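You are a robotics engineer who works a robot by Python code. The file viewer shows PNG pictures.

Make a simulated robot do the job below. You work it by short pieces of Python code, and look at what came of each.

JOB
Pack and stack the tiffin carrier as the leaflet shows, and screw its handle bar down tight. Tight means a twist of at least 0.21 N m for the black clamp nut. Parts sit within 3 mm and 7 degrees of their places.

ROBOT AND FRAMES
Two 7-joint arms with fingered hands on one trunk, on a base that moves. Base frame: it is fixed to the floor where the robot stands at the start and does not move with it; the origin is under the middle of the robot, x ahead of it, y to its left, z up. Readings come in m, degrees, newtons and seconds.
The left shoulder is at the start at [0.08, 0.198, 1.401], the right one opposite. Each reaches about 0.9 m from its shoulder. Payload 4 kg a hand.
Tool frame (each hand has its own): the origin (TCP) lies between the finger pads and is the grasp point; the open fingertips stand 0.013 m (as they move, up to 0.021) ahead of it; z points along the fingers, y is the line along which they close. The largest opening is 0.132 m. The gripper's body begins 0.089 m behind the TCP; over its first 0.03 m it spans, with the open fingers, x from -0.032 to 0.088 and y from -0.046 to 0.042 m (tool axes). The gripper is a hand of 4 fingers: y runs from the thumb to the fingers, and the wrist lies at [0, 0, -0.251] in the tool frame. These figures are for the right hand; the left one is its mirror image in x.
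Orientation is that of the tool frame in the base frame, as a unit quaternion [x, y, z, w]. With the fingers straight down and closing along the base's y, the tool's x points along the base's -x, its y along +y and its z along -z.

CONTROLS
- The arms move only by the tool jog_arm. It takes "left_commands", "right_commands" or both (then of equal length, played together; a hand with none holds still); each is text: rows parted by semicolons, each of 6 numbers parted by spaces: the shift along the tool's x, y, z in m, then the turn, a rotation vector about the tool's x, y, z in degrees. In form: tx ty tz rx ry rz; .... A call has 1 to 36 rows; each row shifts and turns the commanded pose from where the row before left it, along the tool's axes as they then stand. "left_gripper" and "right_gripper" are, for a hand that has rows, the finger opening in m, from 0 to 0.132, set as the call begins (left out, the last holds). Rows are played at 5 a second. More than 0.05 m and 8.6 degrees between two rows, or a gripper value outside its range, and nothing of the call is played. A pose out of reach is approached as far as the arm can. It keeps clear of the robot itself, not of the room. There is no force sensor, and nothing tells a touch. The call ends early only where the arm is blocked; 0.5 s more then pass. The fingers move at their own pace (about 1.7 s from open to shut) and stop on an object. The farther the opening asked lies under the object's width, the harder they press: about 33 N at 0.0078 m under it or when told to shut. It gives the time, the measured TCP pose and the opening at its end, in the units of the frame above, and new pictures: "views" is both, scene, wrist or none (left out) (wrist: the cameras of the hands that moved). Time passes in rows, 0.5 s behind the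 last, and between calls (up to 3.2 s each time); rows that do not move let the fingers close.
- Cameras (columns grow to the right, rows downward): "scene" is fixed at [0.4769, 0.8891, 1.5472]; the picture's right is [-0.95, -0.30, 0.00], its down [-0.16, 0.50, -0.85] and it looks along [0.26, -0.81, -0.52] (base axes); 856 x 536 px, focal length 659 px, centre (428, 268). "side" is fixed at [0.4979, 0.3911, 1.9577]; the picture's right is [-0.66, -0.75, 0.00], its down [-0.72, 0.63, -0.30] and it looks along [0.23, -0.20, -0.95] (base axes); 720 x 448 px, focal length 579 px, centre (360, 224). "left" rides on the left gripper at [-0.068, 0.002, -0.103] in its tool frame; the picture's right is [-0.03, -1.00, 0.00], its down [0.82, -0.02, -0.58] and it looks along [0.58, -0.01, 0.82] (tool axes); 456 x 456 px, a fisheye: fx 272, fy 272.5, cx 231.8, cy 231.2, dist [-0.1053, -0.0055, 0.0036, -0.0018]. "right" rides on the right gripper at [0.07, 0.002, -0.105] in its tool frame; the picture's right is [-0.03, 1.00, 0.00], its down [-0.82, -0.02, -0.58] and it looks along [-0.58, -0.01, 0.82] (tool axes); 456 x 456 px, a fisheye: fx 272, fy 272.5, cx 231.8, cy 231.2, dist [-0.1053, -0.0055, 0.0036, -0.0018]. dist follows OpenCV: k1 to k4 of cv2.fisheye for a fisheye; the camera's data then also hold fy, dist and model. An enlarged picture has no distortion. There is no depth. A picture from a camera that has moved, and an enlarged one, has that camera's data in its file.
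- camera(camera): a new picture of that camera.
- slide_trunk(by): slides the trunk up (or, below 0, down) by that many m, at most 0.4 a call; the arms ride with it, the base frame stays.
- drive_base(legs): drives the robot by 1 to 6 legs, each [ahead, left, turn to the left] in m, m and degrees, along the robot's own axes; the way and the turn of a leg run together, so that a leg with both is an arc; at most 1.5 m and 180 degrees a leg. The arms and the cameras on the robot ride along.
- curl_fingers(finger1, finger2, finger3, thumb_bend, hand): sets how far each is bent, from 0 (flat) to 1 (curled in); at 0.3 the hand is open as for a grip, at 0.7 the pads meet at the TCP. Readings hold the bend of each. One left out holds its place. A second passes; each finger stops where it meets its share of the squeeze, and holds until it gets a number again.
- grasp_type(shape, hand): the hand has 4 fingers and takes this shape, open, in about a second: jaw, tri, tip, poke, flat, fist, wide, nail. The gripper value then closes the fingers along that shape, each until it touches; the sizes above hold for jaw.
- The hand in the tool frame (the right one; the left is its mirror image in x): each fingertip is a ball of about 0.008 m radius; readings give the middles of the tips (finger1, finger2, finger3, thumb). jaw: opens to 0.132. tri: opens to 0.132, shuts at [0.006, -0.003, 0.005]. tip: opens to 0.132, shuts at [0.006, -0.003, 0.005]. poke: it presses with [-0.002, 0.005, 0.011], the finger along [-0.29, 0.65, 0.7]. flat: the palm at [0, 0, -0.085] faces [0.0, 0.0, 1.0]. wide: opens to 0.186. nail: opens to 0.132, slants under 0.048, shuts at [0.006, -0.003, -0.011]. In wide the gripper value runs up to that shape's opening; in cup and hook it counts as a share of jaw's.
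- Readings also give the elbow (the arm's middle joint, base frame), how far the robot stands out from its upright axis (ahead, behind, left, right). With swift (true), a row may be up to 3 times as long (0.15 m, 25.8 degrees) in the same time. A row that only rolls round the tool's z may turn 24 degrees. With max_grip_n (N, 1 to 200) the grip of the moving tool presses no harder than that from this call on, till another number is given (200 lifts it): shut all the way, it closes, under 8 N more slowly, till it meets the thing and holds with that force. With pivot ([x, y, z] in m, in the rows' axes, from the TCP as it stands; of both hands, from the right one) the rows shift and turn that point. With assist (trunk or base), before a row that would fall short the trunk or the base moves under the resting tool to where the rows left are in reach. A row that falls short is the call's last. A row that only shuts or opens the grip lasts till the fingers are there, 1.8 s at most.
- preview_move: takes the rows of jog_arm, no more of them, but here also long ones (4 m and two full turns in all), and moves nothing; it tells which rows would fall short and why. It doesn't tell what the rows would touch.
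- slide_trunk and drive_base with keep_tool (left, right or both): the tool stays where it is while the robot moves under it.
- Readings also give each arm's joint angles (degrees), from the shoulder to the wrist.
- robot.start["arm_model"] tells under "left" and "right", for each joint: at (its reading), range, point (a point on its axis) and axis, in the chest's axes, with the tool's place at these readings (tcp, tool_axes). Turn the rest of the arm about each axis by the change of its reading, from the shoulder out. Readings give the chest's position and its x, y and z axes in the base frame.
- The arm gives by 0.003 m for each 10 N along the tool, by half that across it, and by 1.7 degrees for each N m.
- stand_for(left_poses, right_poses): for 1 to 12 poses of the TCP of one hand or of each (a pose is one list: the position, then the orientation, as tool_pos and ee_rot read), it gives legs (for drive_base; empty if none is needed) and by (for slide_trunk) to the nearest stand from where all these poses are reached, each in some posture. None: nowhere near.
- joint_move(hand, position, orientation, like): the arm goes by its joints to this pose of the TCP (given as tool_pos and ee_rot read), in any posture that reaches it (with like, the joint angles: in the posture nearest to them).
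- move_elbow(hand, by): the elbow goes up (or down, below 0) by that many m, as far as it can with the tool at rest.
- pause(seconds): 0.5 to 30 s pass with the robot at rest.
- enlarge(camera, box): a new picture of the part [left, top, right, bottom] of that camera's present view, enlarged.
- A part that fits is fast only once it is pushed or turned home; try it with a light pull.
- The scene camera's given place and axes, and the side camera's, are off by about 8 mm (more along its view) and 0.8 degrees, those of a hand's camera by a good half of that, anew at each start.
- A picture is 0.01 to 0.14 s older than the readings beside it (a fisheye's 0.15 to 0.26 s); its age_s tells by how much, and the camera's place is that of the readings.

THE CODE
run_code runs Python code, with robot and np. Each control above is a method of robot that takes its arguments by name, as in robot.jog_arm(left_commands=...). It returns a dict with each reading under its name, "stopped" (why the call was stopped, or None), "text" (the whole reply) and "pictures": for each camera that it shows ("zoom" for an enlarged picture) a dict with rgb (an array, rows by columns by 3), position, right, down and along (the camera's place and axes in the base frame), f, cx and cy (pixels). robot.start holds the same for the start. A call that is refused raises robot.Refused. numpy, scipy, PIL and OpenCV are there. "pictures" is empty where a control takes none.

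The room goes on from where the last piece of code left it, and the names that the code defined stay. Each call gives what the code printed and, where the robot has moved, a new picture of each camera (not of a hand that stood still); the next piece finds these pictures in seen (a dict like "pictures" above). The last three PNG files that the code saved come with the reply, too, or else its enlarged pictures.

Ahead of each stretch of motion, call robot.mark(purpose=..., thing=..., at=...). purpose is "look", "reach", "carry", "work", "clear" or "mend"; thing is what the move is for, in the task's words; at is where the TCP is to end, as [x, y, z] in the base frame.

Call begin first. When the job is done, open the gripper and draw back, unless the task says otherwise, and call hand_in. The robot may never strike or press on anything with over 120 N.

Request:
begin()

```text
The code runs in /workdir/runs/start0.
time: 0.0
left_tool_pos: [0.3392, 0.1895, 1.0004]
left_ee_rot: [0.0, 1.0, -0.001, 0.0]
left_gripper_width: 0.1317
left_shape: jaw
left_bend: [0.3, 0.3, 0.3, 0.3]
left_fingertips: [[-0.0176, 0.0741, 0.0057], [0.0178, 0.0746, 0.0053], [0.0183, -0.0742, 0.0052], [-0.0181, -0.0743, 0.0051]]
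left_joint angles: [-1.6, -55.0, 78.7, 89.5, 119.1, 149.0, -149.3]
left_elbow: [0.0453, 0.1988, 1.1646]
right_tool_pos: [0.3793, -0.0876, 1.0522]
right_ee_rot: [0.0, 1.0, 0.0, 0.0]
right_gripper_width: 0.1318
right_shape: jaw
right_bend: [0.3, 0.3, 0.3, 0.3]
right_fingertips: [[0.0185, 0.0736, 0.0043], [-0.0177, 0.0739, 0.0058], [-0.0188, -0.0741, 0.0042], [0.0183, -0.0744, 0.0056]]
right_joint angles: [-20.2, -44.0, 90.9, 71.1, 105.8, 163.9, 36.0]
right_elbow: [0.1107, -0.1909, 1.1937]
trunk travel left (down, up): [-0.811, 0.029]
robot x, y, heading: [0.0009, -0.0002, -0.3]
stands out: [0.439, 0.275, 0.275, 0.309]
chest position: [0.0019, -0.0001, 1.4011]
chest axes: [[1.0, 0.0, -0.0009], [0.0, 1.0, -0.0002], [0.0009, 0.0002, 1.0]]
at 0 s; pictures: scene, right, left, side
```

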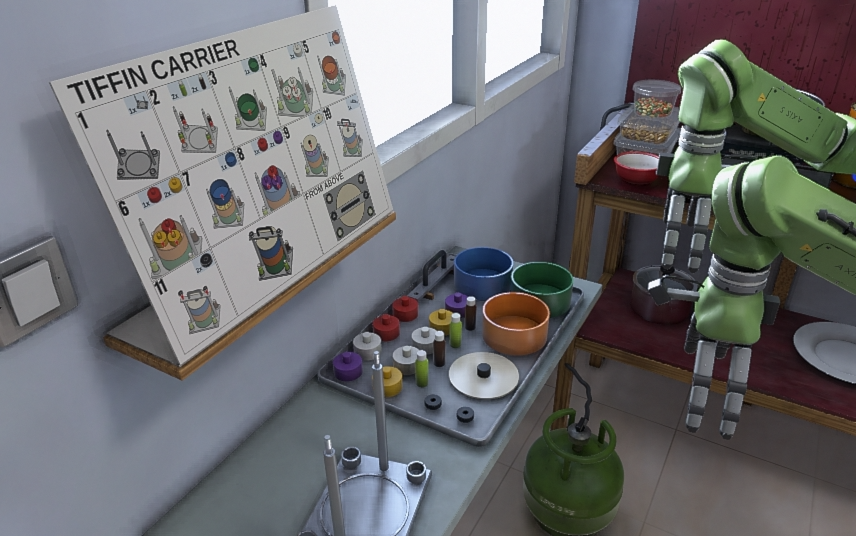

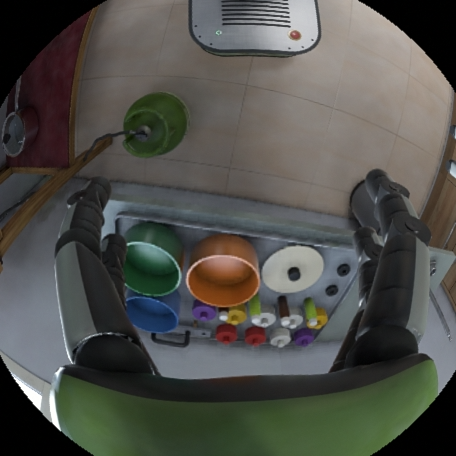

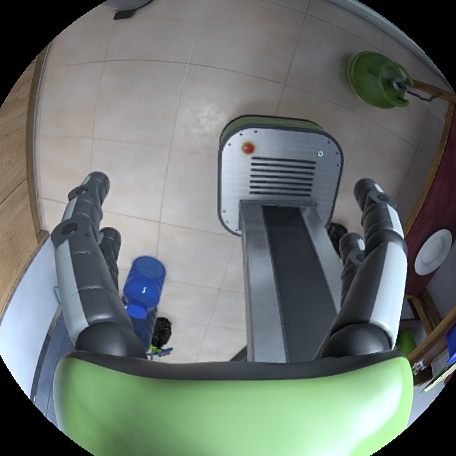

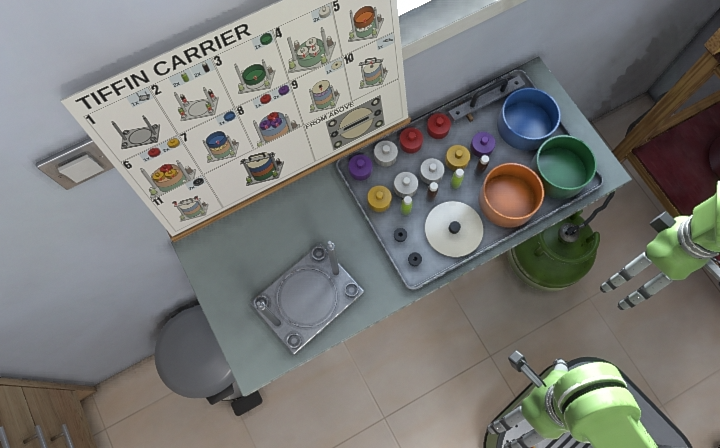

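```python
from PIL import Image
import pickle
def save(p,name):
    Image.fromarray(p['rgb']).save(name)
print(robot.start.keys())
for k,v in robot.start['pictures'].items():
    print(k,{a:b for a,b in v.items() if a!='rgb'})
print(robot.start['arm_model'])
r=robot.enlarge(camera='scene',box=[50,10,410,370])
z=r['pictures']['zoom']; print(z['rgb'].shape,{a:b for a,b in z.items() if a!='rgb'})
save(z,'a.png')
r=robot.enlarge(camera='scene',box=[70,70,230,210]);save(r['pictures']['zoom'],'b.png')
r=robot.enlarge(camera='scene',box=[210,20,370,160]);save(r['pictures']['zoom'],'c.png')
```

```text
dict_keys(['stopped', 'text', 'time', 'left_tool_pos', 'left_ee_rot', 'left_gripper_width', 'left_shape', 'left_bend', 'left_fingertips', 'left_joint angles', 'left_elbow', 'right_tool_pos', 'right_ee_rot', 'right_gripper_width', 'right_shape', 'right_bend', 'right_fingertips', 'right_joint angles', 'right_elbow', 'trunk travel left (down, up)', 'robot x, y, heading', 'stands out', 'chest position', 'chest axes', 'pictures', 'arm_model'])
scene {'position': array([0.4769, 0.8891, 1.5472]), 'right': array([-0.9535, -0.3012,  0.    ]), 'down': array([-0.1565,  0.4953, -0.8545]), 'along': array([ 0.2574, -0.8148, -0.5195]), 'f': 658.8, 'cx': 428.0, 'cy': 268.0, 'age_s': 0.086}
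right {'position': array([ 0.3102, -0.0849,  1.1574]), 'right': array([ 2.520e-02,  9.997e-01, -5.000e-04]), 'down': array([ 0.8168, -0.0204,  0.5765]), 'along': array([ 0.5763, -0.0149, -0.8171]), 'f': 272.0, 'cx': 231.8, 'cy': 231.2, 'fy': 272.5, 'dist': array([-0.1053, -0.0055,  0.0036, -0.0018]), 'model': 'fisheye', 'age_s': 0.166}
left {'position': array([0.4081, 0.1927, 1.103 ]), 'right': array([ 0.0246, -0.9997,  0.0025]), 'down': array([-0.8163, -0.0186,  0.5773]), 'along': array([-0.5771, -0.0162, -0.8164]), 'f': 272.0, 'cx': 231.8, 'cy': 231.2, 'fy': 272.5, 'dist': array([-0.1053, -0.0055,  0.0036, -0.0018]), 'model': 'fisheye', 'age_s': 0.239}
side {'position': array([0.4979, 0.3911, 1.9577]), 'right': array([-0.6591, -0.752 ,  0.    ]), 'down': array([-0.7167,  0.6281, -0.3029]), 'along': array([ 0.2278, -0.1997, -0.953 ]), 'f': 578.7, 'cx': 360.0, 'cy': 224.0, 'age_s': 0.1}
{'left': {'at': [-1.58, -54.99, 78.66, 89.48, 119.09, 148.96, -149.32], 'range': [[-107.0, 107.0], [-66.0, 124.0], [-26.0, 95.0], [2.0, 147.0], [-164.0, 164.0], [-164.0, 164.0], [-172.0, 172.0]], 'point': [[0.0787, 0.1973, 0.1003], [0.0788, 0.1973, 0.0002], [-0.0586, 0.2011, -0.0962], [0.0419, 0.1984, -0.2355], [0.1458, 0.1955, -0.2301], [0.3364, 0.1902, -0.1484], [0.3366, 0.1902, -0.2184]], 'axis': [[-0.0009, -0.0002, 1.0], [-0.0275, -0.9996, -0.0002], [-0.0275, -0.9996, -0.0002], [-0.0275, -0.9996, -0.0002], [-0.9187, 0.0254, -0.3941], [-0.746, 0.4417, 0.4984], [-0.0019, 0.0007, 1.0]], 'slides': [False, False, False, False, False, False, False], 'tcp': [0.3369, 0.1901, -0.3997], 'tool_axes': [[-1.0, -0.0008, -0.0019], [-0.0008, 1.0, -0.0007], [0.0019, -0.0007, -1.0]]}, 'right': {'at': [-20.18, -43.96, 90.88, 71.15, 105.83, 163.86, 36.0], 'range': [[-107.0, 107.0], [-66.0, 124.0], [-26.0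, 95.0], [2.0, 147.0], [-164.0, 164.0], [-164.0, 164.0], [-172.0, 172.0]], 'point': [[0.0787, -0.1978, 0.1002], [0.0788, -0.1978, 0.0002], [-0.0305, -0.2379, -0.1208], [0.1078, -0.1871, -0.2091], [0.2045, -0.1516, -0.1949], [0.3763, -0.0884, -0.0971], [0.3764, -0.0884, -0.1671]], 'axis': [[0.0009, 0.0002, -1.0], [0.3449, -0.9386, 0.0001], [0.3449, -0.9386, 0.0001], [0.3449, -0.9386, 0.0001], [0.8279, 0.3043, 0.4711], [0.7011, 0.5091, -0.4993], [0.0011, 0.0003, -1.0]], 'slides': [False, False, False, False, False, False, False], 'tcp': [0.3766, -0.0884, -0.3485], 'tool_axes': [[-1.0, 0.0, -0.0011], [0.0, 1.0, 0.0003], [0.0011, 0.0003, -1.0]]}}
(536, 856, 3) {'position': array([0.4769, 0.8891, 1.5472]), 'right': array([-0.9535, -0.3012,  0.    ]), 'down': array([-0.1565,  0.4953, -0.8545]), 'along': array([ 0.2574, -0.8148, -0.5195]), 'f': 980.9, 'cx': 637.2, 'cy': 384.1, 'age_s': 0.086}
at 0 s; pictures: a.png, b.png, c.png
```

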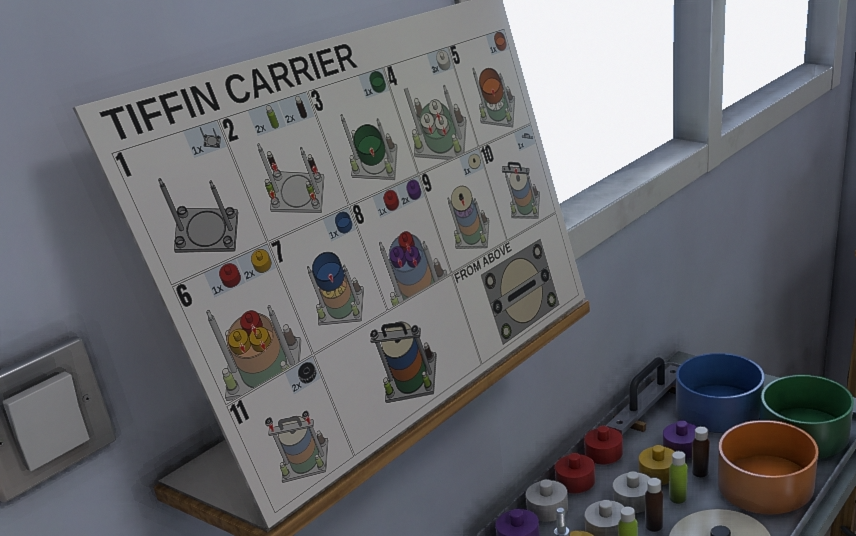

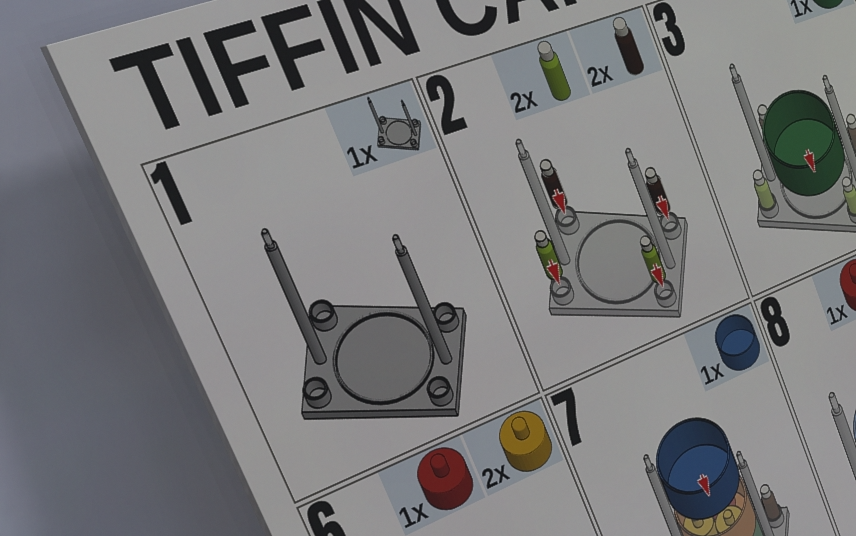

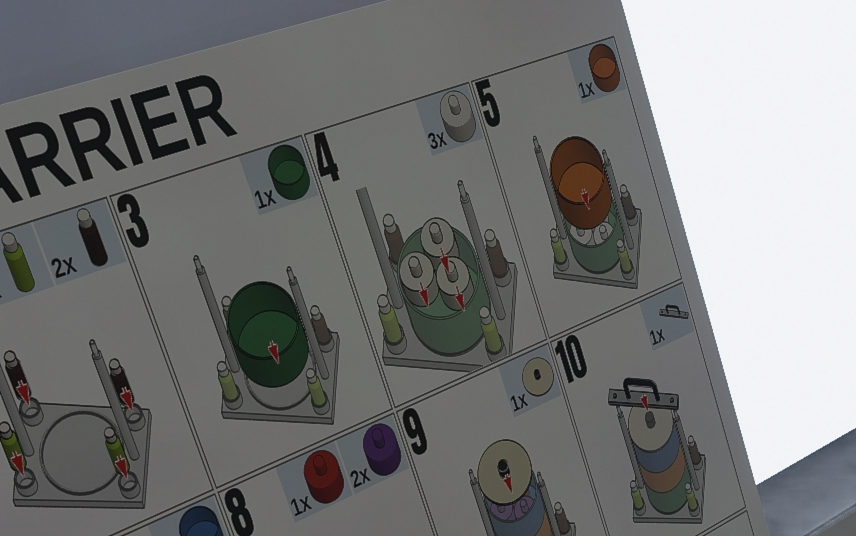

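```python
import cv2
def zoom(cam,box,name=None,gain=1.0):
    r=robot.enlarge(camera=cam,box=box); z=r['pictures']['zoom']
    if name:
        im=np.clip(255*(z['rgb']/255.0)**(1/gain),0,255).astype(np.uint8)
        Image.fromarray(im).save(name)
    return z
z=zoom('scene',[115,170,260,290],'a.png',1.5)
z=zoom('scene',[230,110,380,240],'b.png',1.5)
z=zoom('scene',[165,220,315,340],'c.png',1.5)
```

```text
at 0 s; pictures: a.png, b.png, c.png
```

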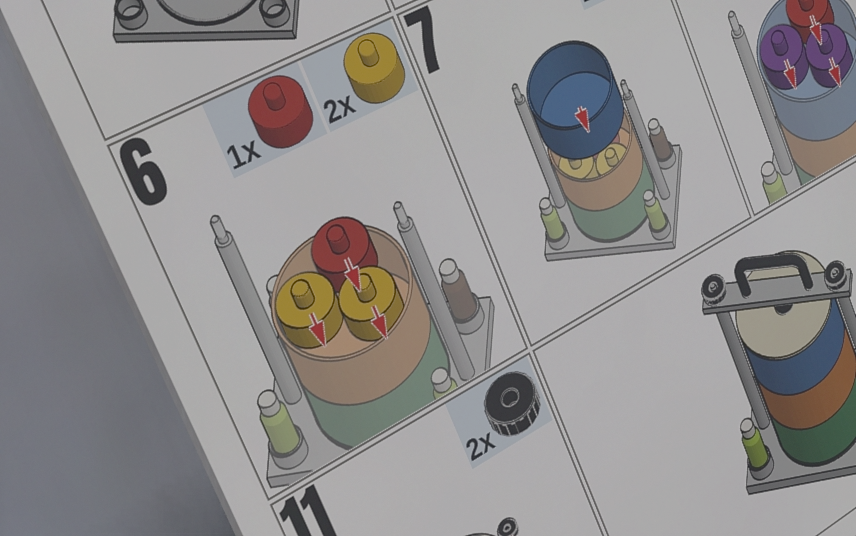

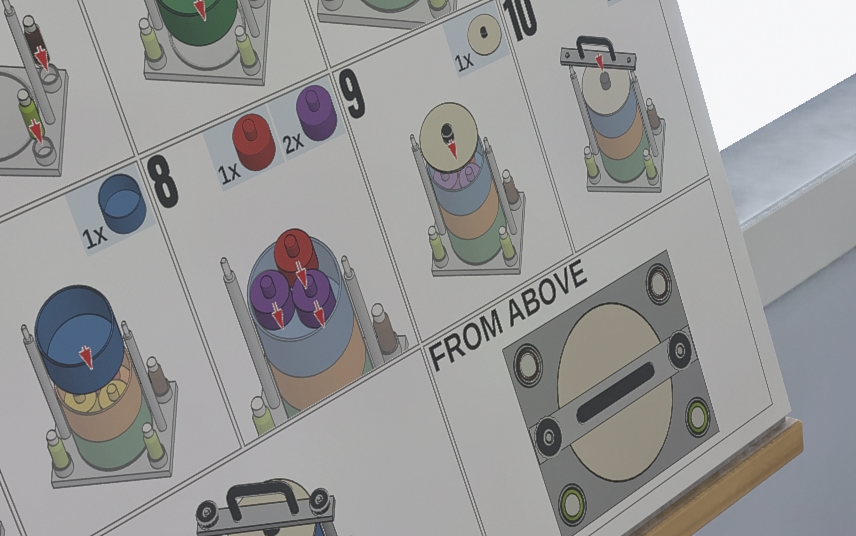

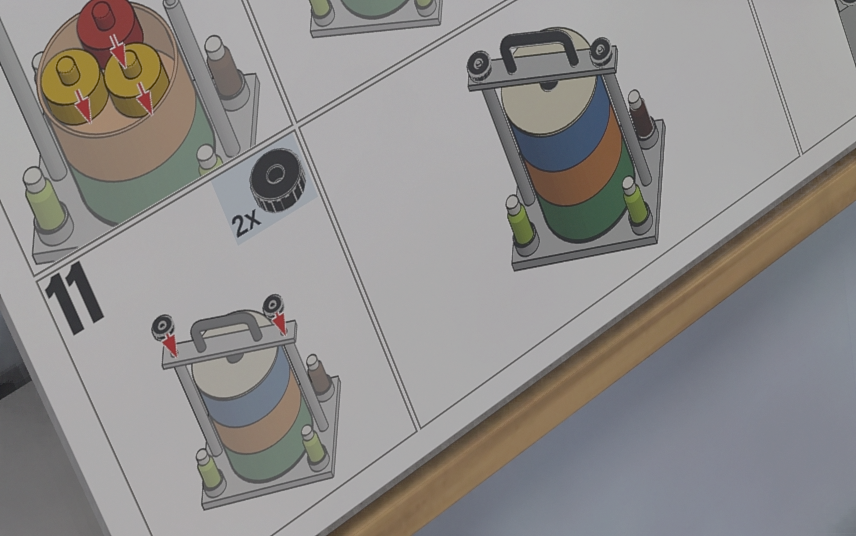

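```python
Z={}
Z['side_frame']=zoom('side',[240,230,380,360],'a.png',1.2)
Z['side_tray']=zoom('side',[330,50,630,300],'b.png',1.2)
Z['scene_tray']=zoom('scene',[310,240,600,450],'c.png',1.2)
```

```text
at 0 s; pictures: a.png, b.png, c.png
```

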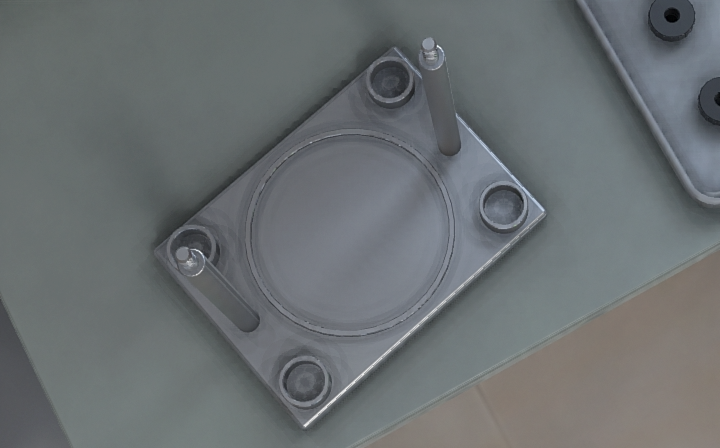

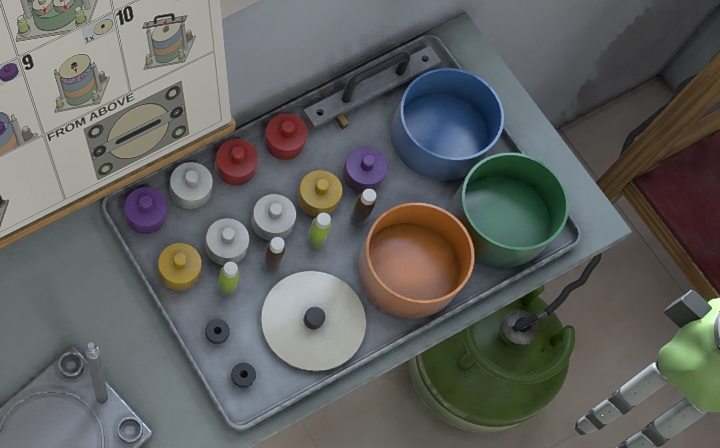

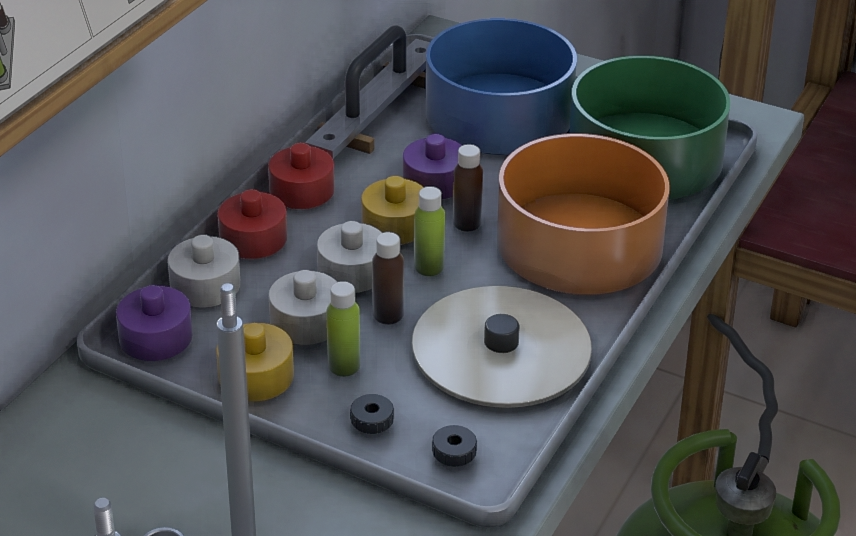

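```python
Z['sc_frame']=zoom('scene',[290,400,450,536],'a.png',1.2)
Z['sc_rods']=zoom('scene',[300,340,440,470],'b.png',1.2)
Z['sc_nuts']=zoom('scene',[390,340,530,430],'c.png',1.2)
for k in Z: print(k,{a:b for a,b in Z[k].items() if a in('f','cx','cy')})
```

```text
side_frame {'f': 1994.2, 'cx': 532.3, 'cy': -20.7}
side_tray {'f': 1037.0, 'cx': 145.0, 'cy': 311.8}
scene_tray {'f': 1681.6, 'cx': 359.1, 'cy': 71.5}
sc_frame {'f': 2596.6, 'cx': 656.6, 'cy': -520.2}
sc_rods {'f': 2716.5, 'cx': 667.1, 'cy': -296.9}
sc_nuts {'f': 3923.8, 'cx': 237.4, 'cy': -428.8}
at 0 s; pictures: a.png, b.png, c.png
```

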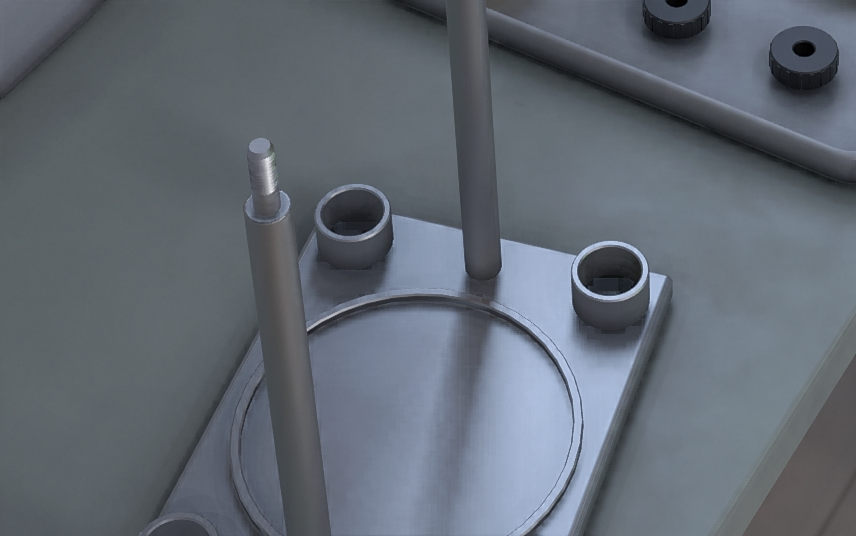

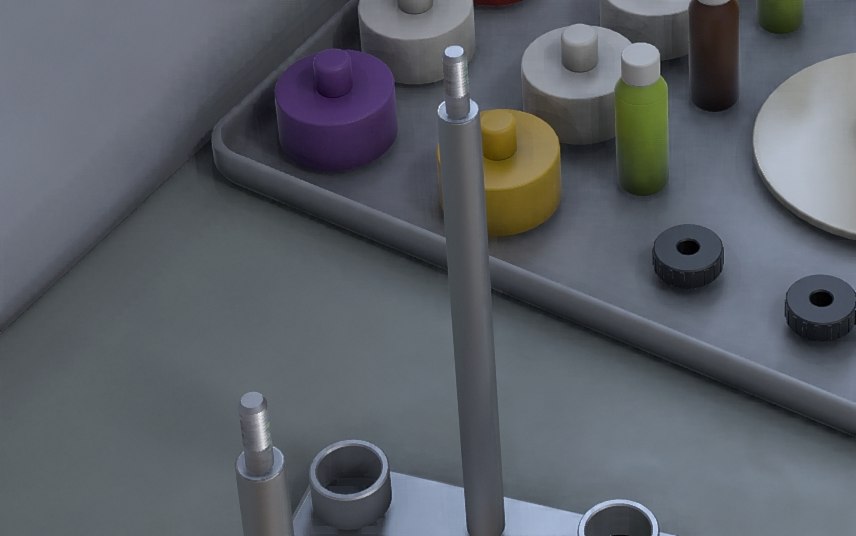

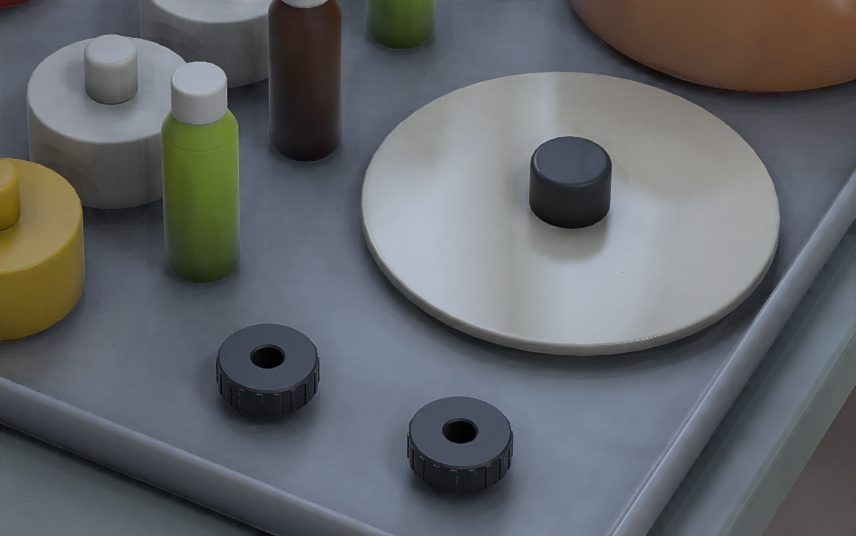

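```python
Z['sd_bar']=zoom('side',[430,60,560,140],'a.png',1.2)
Z['sd_nuts']=zoom('side',[370,190,490,270],'b.png',1.2)
Z['sc_bar']=zoom('scene',[390,240,530,330],'c.png',1.2)
```

```text
at 0 s; pictures: a.png, b.png, c.png
```

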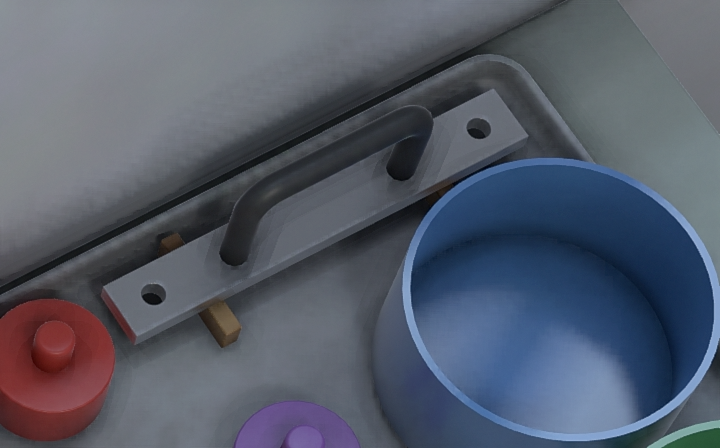

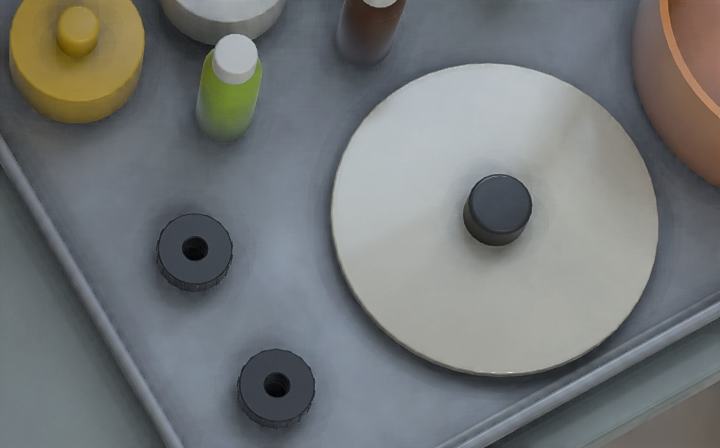

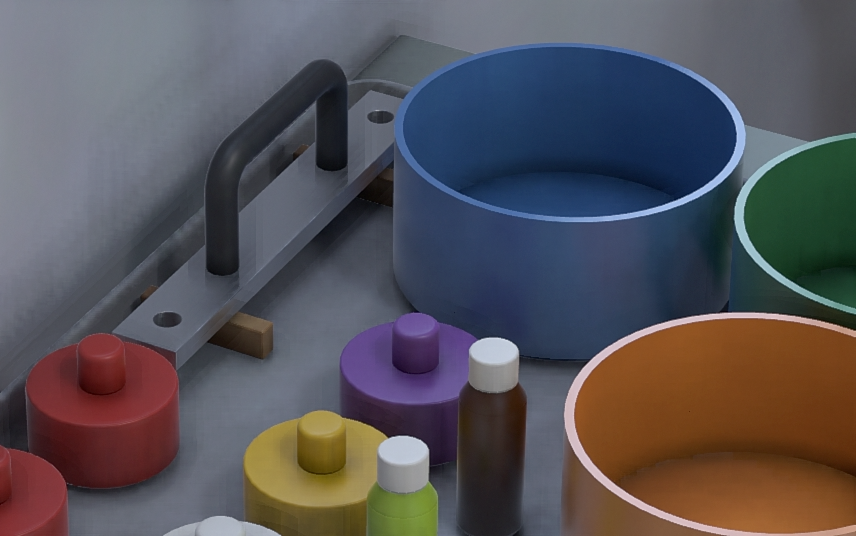

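```python
from scipy.spatial.transform import Rotation as Rot
from scipy.optimize import least_squares
def camR(p):
    R=np.stack([p['right'],p['down'],p['along']],1).astype(float)
    U,S,Vt=np.linalg.svd(R); return U@Vt
def raycam(p,u,v):
    fy=p.get('fy',p['f'])
    x=(u-p['cx'])/p['f']; y=(v-p['cy'])/fy
    if p.get('model')=='fisheye':
        k=p['dist']; rd=np.hypot(x,y); th=rd
        for _ in range(30):
            th=rd/(1+k[0]*th**2+k[1]*th**4+k[2]*th**6+k[3]*th**8)
        s=np.sin(th)/max(rd,1e-9)
        return np.array([x*s,y*s,np.cos(th)])
    d=np.array([x,y,1.]); return d/np.linalg.norm(d)
def ray(p,u,v): return np.array(p['position'],float), camR(p)@raycam(p,u,v)
def proj(p,P):
    P=np.atleast_2d(P); c=(P-p['position'])@camR(p)
    fy=p.get('fy',p['f'])
    if p.get('model')=='fisheye':
        k=p['dist']; r=np.hypot(c[:,0],c[:,1]); th=np.arctan2(r,c[:,2])
        td=th*(1+k[0]*th**2+k[1]*th**4+k[2]*th**6+k[3]*th**8)
        s=td/np.maximum(r,1e-9)
        return np.stack([p['f']*c[:,0]*s+p['cx'],fy*c[:,1]*s+p['cy']],1)
    return np.stack([p['f']*c[:,0]/c[:,2]+p['cx'],fy*c[:,1]/c[:,2]+p['cy']],1)
def tri(obs):
    A=np.zeros((3,3));b=np.zeros(3);rs=[]
    for p,u,v in obs:
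        o,d=ray(p,u,v);M=np.eye(3)-np.outer(d,d);A+=M;b+=M@o;rs.append((o,M))
    P=np.linalg.solve(A,b)
    return P,[round(float(np.linalg.norm(M@(P-o))*1000),1) for o,M in rs]
def onz(p,u,v,z):
    o,d=ray(p,u,v); return o+d*(z-o[2])/d[2]
np.set_printoptions(precision=4,suppress=True,linewidth=160)
C={
'rodR':[('side_frame',428.5,44),('sc_rods',454,51)],
'rodL':[('side_frame',182.5,254),('sc_rods',252.5,400)],
'sockA':[('side_frame',390,80),('sc_frame',353,212)],
'sockB':[('side_frame',504,206),('sc_frame',610,271)],
'nut1':[('sd_nuts',195,248),('sc_nuts',267.5,356)],
'nut2':[('sd_nuts',277,384),('sc_nuts',460,431)],
'lidk':[('sd_nuts',500,203),('sc_nuts',571,161)],
'gb1':[('sd_nuts',236,55),('sc_nuts',199,77)],
'hole1':[('sd_bar',153,294),('sc_bar',167,319)],
'hole2':[('sd_bar',479,128),('sc_bar',380,117)],
'blue':[('sd_bar',563,300),('sc_bar',570,132)],
'red2':[('sd_bar',55,339),('sc_bar',100,346)],
}
for k,o in C.items():
    print(k,*tri([(Z[a],u,v) for a,u,v in o]))
z=zoom('right',[100,200,370,370],'a.png',1.2); Z['r0']=z; print({a:b for a,b in z.items() if a!='rgb'})
```

```text
rodR [0.7429 0.2526 0.9972] [6.7, 6.7]
rodL [0.7404 0.4109 0.9971] [6.3, 6.3]
sockA [0.7914 0.2552 0.7945] [6.8, 6.8]
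sockB [0.6883 0.2539 0.7954] [7.2, 7.2]
nut1 [0.7112 0.0972 0.7861] [6.8, 6.8]
nut2 [0.652  0.1098 0.7862] [6.8, 6.8]
lidk [0.6469 0.0017 0.7968] [6.9, 6.9]
gb1 [0.7463 0.05   0.841 ] [7.0, 7.0]
hole1 [ 0.8367 -0.1912  0.7915] [7.0, 7.0]
hole2 [ 0.8031 -0.3462  0.7919] [7.3, 7.3]
blue [ 0.7176 -0.2898  0.8328] [7.5, 7.5]
red2 [ 0.8417 -0.1367  0.8141] [7.1, 7.1]
{'position': array([ 0.3102, -0.0849,  1.1574]), 'right': array([ 0.0252,  0.9997, -0.0005]), 'down': array([ 0.8168, -0.0204,  0.5765]), 'along': array([ 0.5763, -0.0149, -0.8171]), 'f': 344.8, 'cx': 220.3, 'cy': 132.3, 'age_s': 0.166}
at 0 s; pictures: a.png
```

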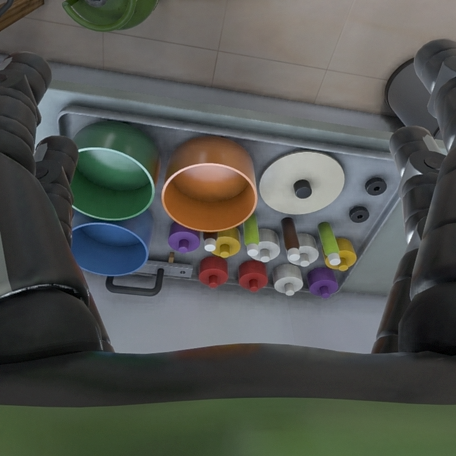

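```python
Z['sc_lh']=zoom('scene',[630,240,810,450],'a.png',1.2)
Z['sc_rh']=zoom('scene',[620,130,760,290],'b.png',1.2)
Z['sd_rh']=zoom('side',[580,190,720,330],'c.png',1.2)
s=robot.start
def tips(s,h):
    R=Rot.from_quat(s[h+'_ee_rot']).as_matrix(); return np.array(s[h+'_tool_pos'])+np.array(s[h+'_fingertips'])@R.T
print(tips(s,'left'),tips(s,'right'))
print(proj(Z['sc_lh'],tips(s,'left')));print(proj(Z['sc_rh'],tips(s,'right')));print(proj(Z['sd_rh'],tips(s,'right')))
```

```text
[[0.3568 0.2636 0.9946]
 [0.3214 0.2641 0.995 ]
 [0.3209 0.1153 0.9953]
 [0.3573 0.1152 0.9954]] [[ 0.3608 -0.014   1.0479]
 [ 0.397  -0.0137  1.0464]
 [ 0.3981 -0.1617  1.048 ]
 [ 0.361  -0.162   1.0466]]
[[428.7824 469.3522]
 [512.0774 486.5843]
 [495.7497 287.5354]
 [422.1978 274.1824]]
[[425.3893 456.5387]
 [338.2192 447.0128]
 [339.5877 297.8537]
 [417.8553 310.4757]]
[[365.9135 350.0046]
 [309.4815 296.9198]
 [502.021  108.5389]
 [557.2074 160.9626]]
at 0 s; pictures: a.png, b.png, c.png
```

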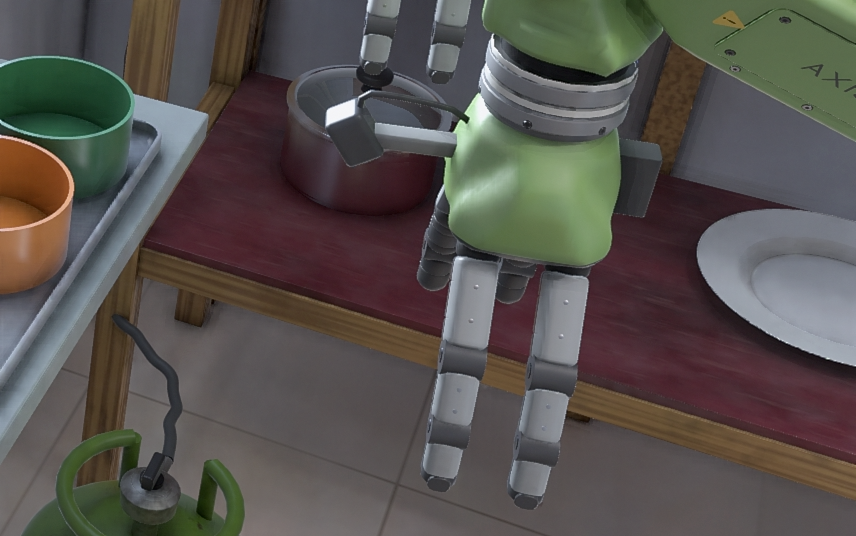

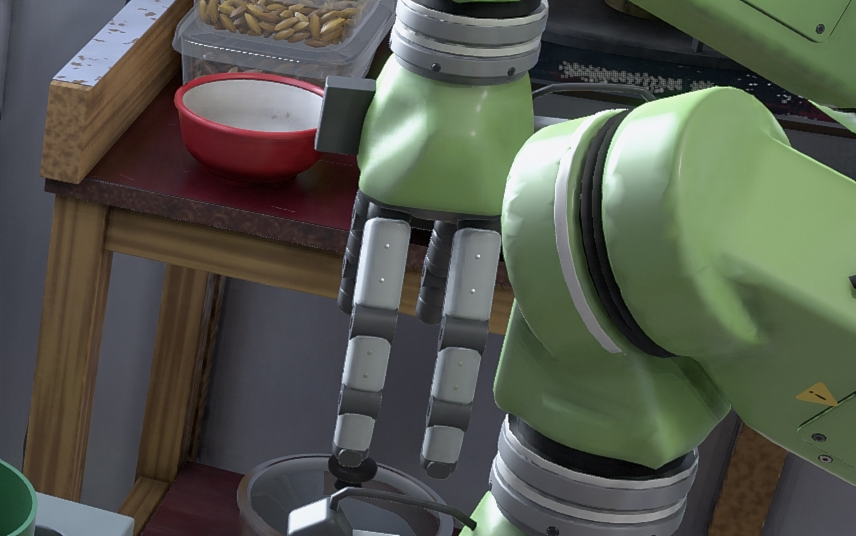

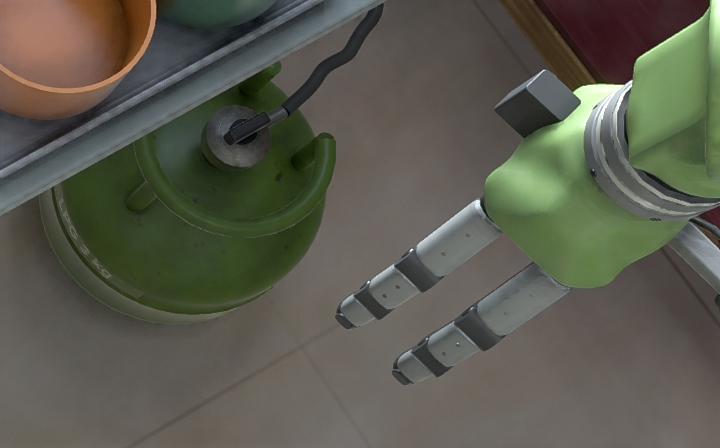

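```python
P0=robot.start['pictures']
for k in Z: Z[k]['cam']='side' if k.startswith('s') and k[1] in 'id' else ('scene' if k.startswith('sc') else 'right')
for k in P0: Z[k+'0']=dict(P0[k],cam=k)
def poseof(s,h): return np.array(s[h+'_tool_pos']),Rot.from_quat(s[h+'_ee_rot']).as_matrix()
Z['r0']['tool']=poseof(s,'right');Z['right0']['tool']=poseof(s,'right');Z['left0']['tool']=poseof(s,'left')
CAL={c:np.zeros(6) for c in('scene','side','right','left')}
def cal(p,CALx=None):
    c=(CALx or CAL)[p['cam']]; R=camR(p)
    q=dict(p); q['position']=p['position']+R@c[:3]; R2=R@Rot.from_rotvec(c[3:]).as_matrix()
    q['right'],q['down'],q['along']=R2.T; return q
C['nut1'].append(('r0',360,215));C['nut2'].append(('r0',376,187));C['lidk'].append(('r0',304,191));C['gb1'].append(('r0',333,261))
C['red2'].append(('r0',212,283))
C['orange']=[('side_tray',420,253),('scene_tray',584,180),('r0',210,197)]
C['green']=[('side_tray',514,202),('scene_tray',650,97)]
C['purple1']=[('side_tray',145,202),('scene_tray',152,291),('r0',326,293)]
C['tcorner']=[('side0',631,178),('scene0',602,285)]
tl,tr=tips(s,'left'),tips(s,'right')
K=[('sc_lh',439,475,tl[0]),('sc_lh',526,492,tl[1]),('sc_lh',511,287,tl[2]),('sc_lh',434,273,tl[3]),
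('sc_rh',437,462,tr[0]),('sc_rh',349,452,tr[1]),('sc_rh',430,308,tr[3]),('sd_rh',407,370,tr[0]),('sd_rh',351,314,tr[1])]
names=list(C); cams=['scene','side','right']
def res(x):
    cx={c:x[6*i:6*i+6] for i,c in enumerate(cams)}; Pts=dict(zip(names,x[18:].reshape(-1,3))); r=[]
    for c in cams:
        k=0.55 if c=='right' else 1
        r+=list(cx[c][:3]/(np.array([.005,.005,.008])*k))+list(cx[c][3:]/(np.radians(.6)*k))
    for n in names:
        for a,u,v in C[n]:
            sg=1.5 if a not in('r0','side0','scene0') else 1.0
            r+=list((proj(cal(Z[a],cx),Pts[n])[0]-(u,v))/sg)
    for a,u,v,P in K: r+=list((proj(cal(Z[a],cx),P)[0]-(u,v))/4)
    for a,b in [('rodR','rodL'),('sockA','sockB'),('nut1','nut2'),('hole1','hole2'),('blue','orange'),('blue','green'),('red2','purple1')]:
        r.append((Pts[a][2]-Pts[b][2])/0.0003)
    return np.array(r)
x0=np.concatenate([np.zeros(18)]+[tri([(Z[a],u,v) for a,u,v in C[n]])[0] for n in names])
sol=least_squares(res,x0,loss='soft_l1')
for i,c in enumerate(cams): CAL[c]=sol.x[6*i:6*i+6]; print(c,CAL[c][:3],np.degrees(CAL[c][3:]))
for n,P in zip(names,sol.x[18:].reshape(-1,3)): print(n,P)
print(np.round(sol.fun,1))
def T(*o): return tri([(cal(Z[a]),u,v) for a,u,v in o])
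print('ledge L',T(('scene0',182,378),('side0',172,240)),'ledge R',T(('scene0',396,213),('side0',411,114)))
print('leaf top L',T(('scene0',51,80),('side0',62,100)))
for u,v in[(243,397),(173,243),(541,57),(400,323)]: print('table',onz(cal(Z['side0']),u,v,0.765))
print('gas',T(('scene0',579,430),('side0',571,233),('right0',141,132)))
print('bin',[onz(cal(Z['side0']),200,352,z) for z in(0.2,0.3,0.4)])
```

```text
scene [ 0.0023 -0.0013  0.0019] [ 0.1431 -0.363   0.4188]
side [-0.0026 -0.0058  0.0049] [ 0.0624 -0.8477 -0.0284]
right [-0.0025  0.0008 -0.0007] [-0.0991 -0.2503 -0.024 ]
rodR [0.7502 0.2609 1.0087]
rodL [0.7473 0.4167 1.0086]
sockA [0.7989 0.2659 0.812 ]
sockB [0.6978 0.2645 0.812 ]
nut1 [0.7205 0.1109 0.8031]
nut2 [0.6624 0.1233 0.803 ]
lidk [0.6575 0.0176 0.8134]
gb1 [0.7548 0.0641 0.857 ]
hole1 [ 0.8434 -0.1692  0.8118]
hole2 [ 0.8108 -0.3201  0.8119]
blue [ 0.7268 -0.2659  0.8508]
red2 [ 0.8484 -0.1168  0.8332]
orange [ 0.6287 -0.111   0.8508]
green [ 0.6019 -0.2378  0.8508]
purple1 [0.8867 0.0769 0.8332]
tcorner [ 0.4888 -0.353   0.7852]
[ 0.5 -0.3  0.2  0.2 -0.6  0.7 -0.5 -1.2  0.6  0.1 -1.4 -0.  -0.9  0.3 -0.2 -0.3 -0.8 -0.1 -0.1 -0.2  0.2  0.1  0.2  0.3 -0.2 -0.1  0.   0.  -0.  -0.  -0.6
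 -0.4  0.4  0.1  0.2  0.1 -0.2  0.3 -0.6 -0.1 -0.   0.1 -0.  -0.3  0.6 -0.  -0.1  0.3 -0.1 -0.1 -0.5  0.  -0.  -0.4  0.1 -0.   1.  -0.8  0.2  0.4 -0.3 -0.3
  0.2 -0.  -0.2  0.3 -0.5 -0.1  0.4 -0.3 -0.1 -0.1  0.1 -0.1  0.4 -0.3 -0.2  0.   0.3  0.8 -0.5  0.6  0.1 -0.3  0.1  0.4  0.4  0.4 -0.1  0.5 -0.6  0.9  0.5
  0.5 -0.8 -0.1  0.5 -0.3 -0.2 -0.3 -0.9  0.8 -0.2  1.   0.3 -0.8  0.3 -0.6 -0.1  0.9  0.3 -0.7 -0.1 -0.2  0.   0.   0.2 -0.1 -0.1 -0.  -0. ]
ledge L (array([0.8935, 0.4541, 1.0885]), [2.0, 2.0]) ledge R (array([0.8074, 0.0272, 1.0925]), [2.3, 2.3])
leaf top L (array([0.9718, 0.4302, 1.3913]), [0.1, 0.1])
table [0.6838 0.5611 0.765 ]
table [1.0345 0.4821 0.765 ]
table [ 0.8336 -0.4418  0.765 ]
table [0.5881 0.2298 0.765 ]
gas (array([ 0.4894, -0.3859,  0.3293]), [1.0, 7.1, 7.4])
bin [array([0.9556, 0.662 , 0.2   ]), array([0.9299, 0.6464, 0.3   ]), array([0.9042, 0.6308, 0.4   ])]
at 0 s; pictures: none, as the robot has not moved
```

```python
def zoom(cam,box,name=None,gain=1.0):
    r=robot.enlarge(camera=cam,box=[int(round(b)) for b in box]); z=dict(r['pictures']['zoom']); z['cam']=cam
    if name: show(z,name,gain)
    return z
def show(z,name,gain=1.0,curves=(),pts=(),scale=1):
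    im=np.clip(255*(z['rgb']/255.0)**(1/gain),0,255).astype(np.uint8).copy()
    if scale!=1: im=cv2.resize(im,None,fx=scale,fy=scale,interpolation=cv2.INTER_CUBIC)
    q=cal(z)
    for c in curves:
        uv=(proj(q,c)+0.0)*scale-0.5
        for p in uv[::1]:
            if np.all(np.abs(p)<5000): cv2.circle(im,(int(p[0]*16),int(p[1]*16)),10,(255,0,0),-1,cv2.LINE_AA,4)
    for P in pts:
        p=proj(q,P)[0]*scale-0.5
        if np.all(np.abs(p)<5000): cv2.drawMarker(im,(int(round(p[0])),int(round(p[1]))),(255,255,0),cv2.MARKER_CROSS,9,1)
    Image.fromarray(im).save(name)
def circ(c,r,n=48,a0=0,a1=360):
    a=np.radians(np.linspace(a0,a1,n,endpoint=(a1-a0)<360)); return np.array(c)+r*np.stack([np.cos(a),np.sin(a),0*a],1)
Z['sd_cupsL']=zoom('side',[340,135,460,220],'a.png',1.2)
Z['sc_cupsL']=zoom('scene',[325,315,465,402],'b.png',1.2)
Z['sc_sill']=zoom('scene',[370,80,620,290],'c.png',1.0)
```

```text
at 0 s; pictures: a.png, b.png, c.png
```

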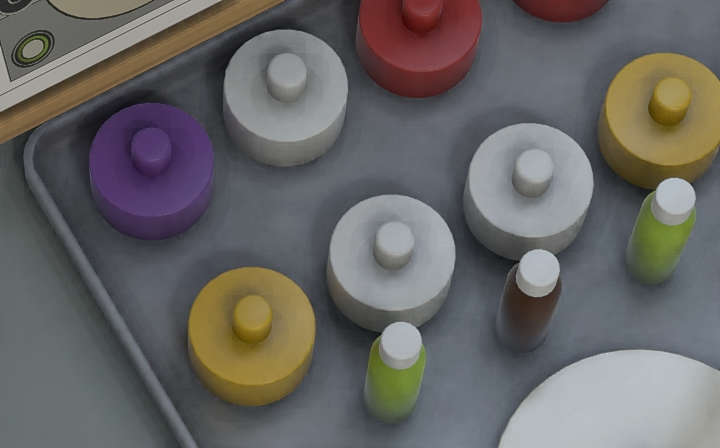

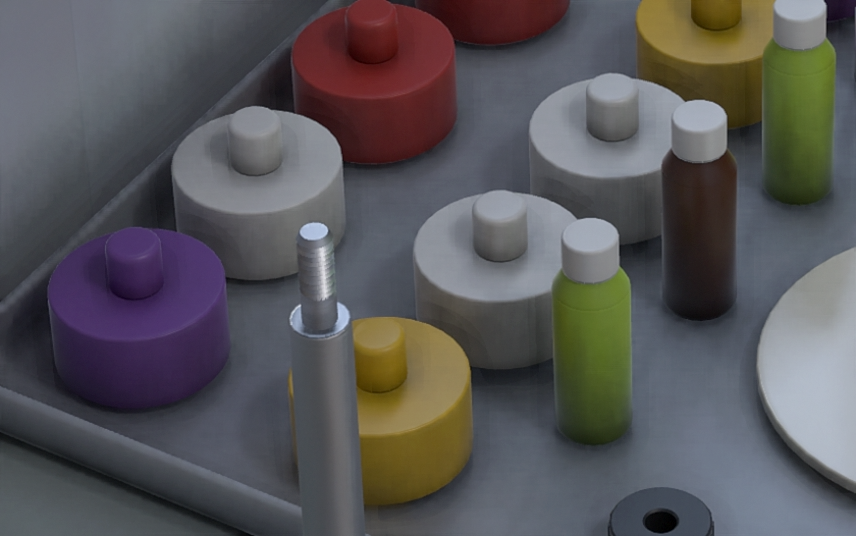

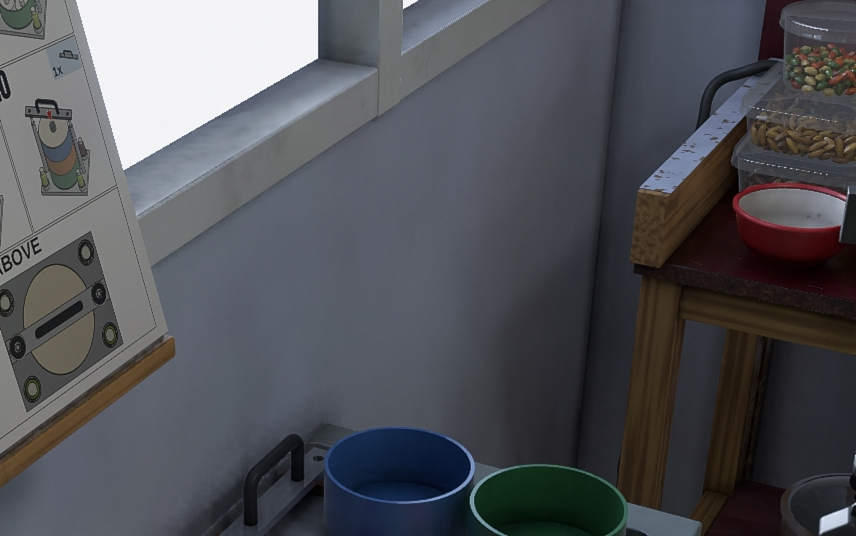

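```python
Z['sd_cupsR']=zoom('side',[390,110,510,195],'a.png',1.2)
Z['sd_tins']=zoom('side',[470,80,620,235],'b.png',1.2)
Z['sc_tins']=zoom('scene',[445,245,595,360],'c.png',1.2)
```

```text
at 0 s; pictures: a.png, b.png, c.png
```

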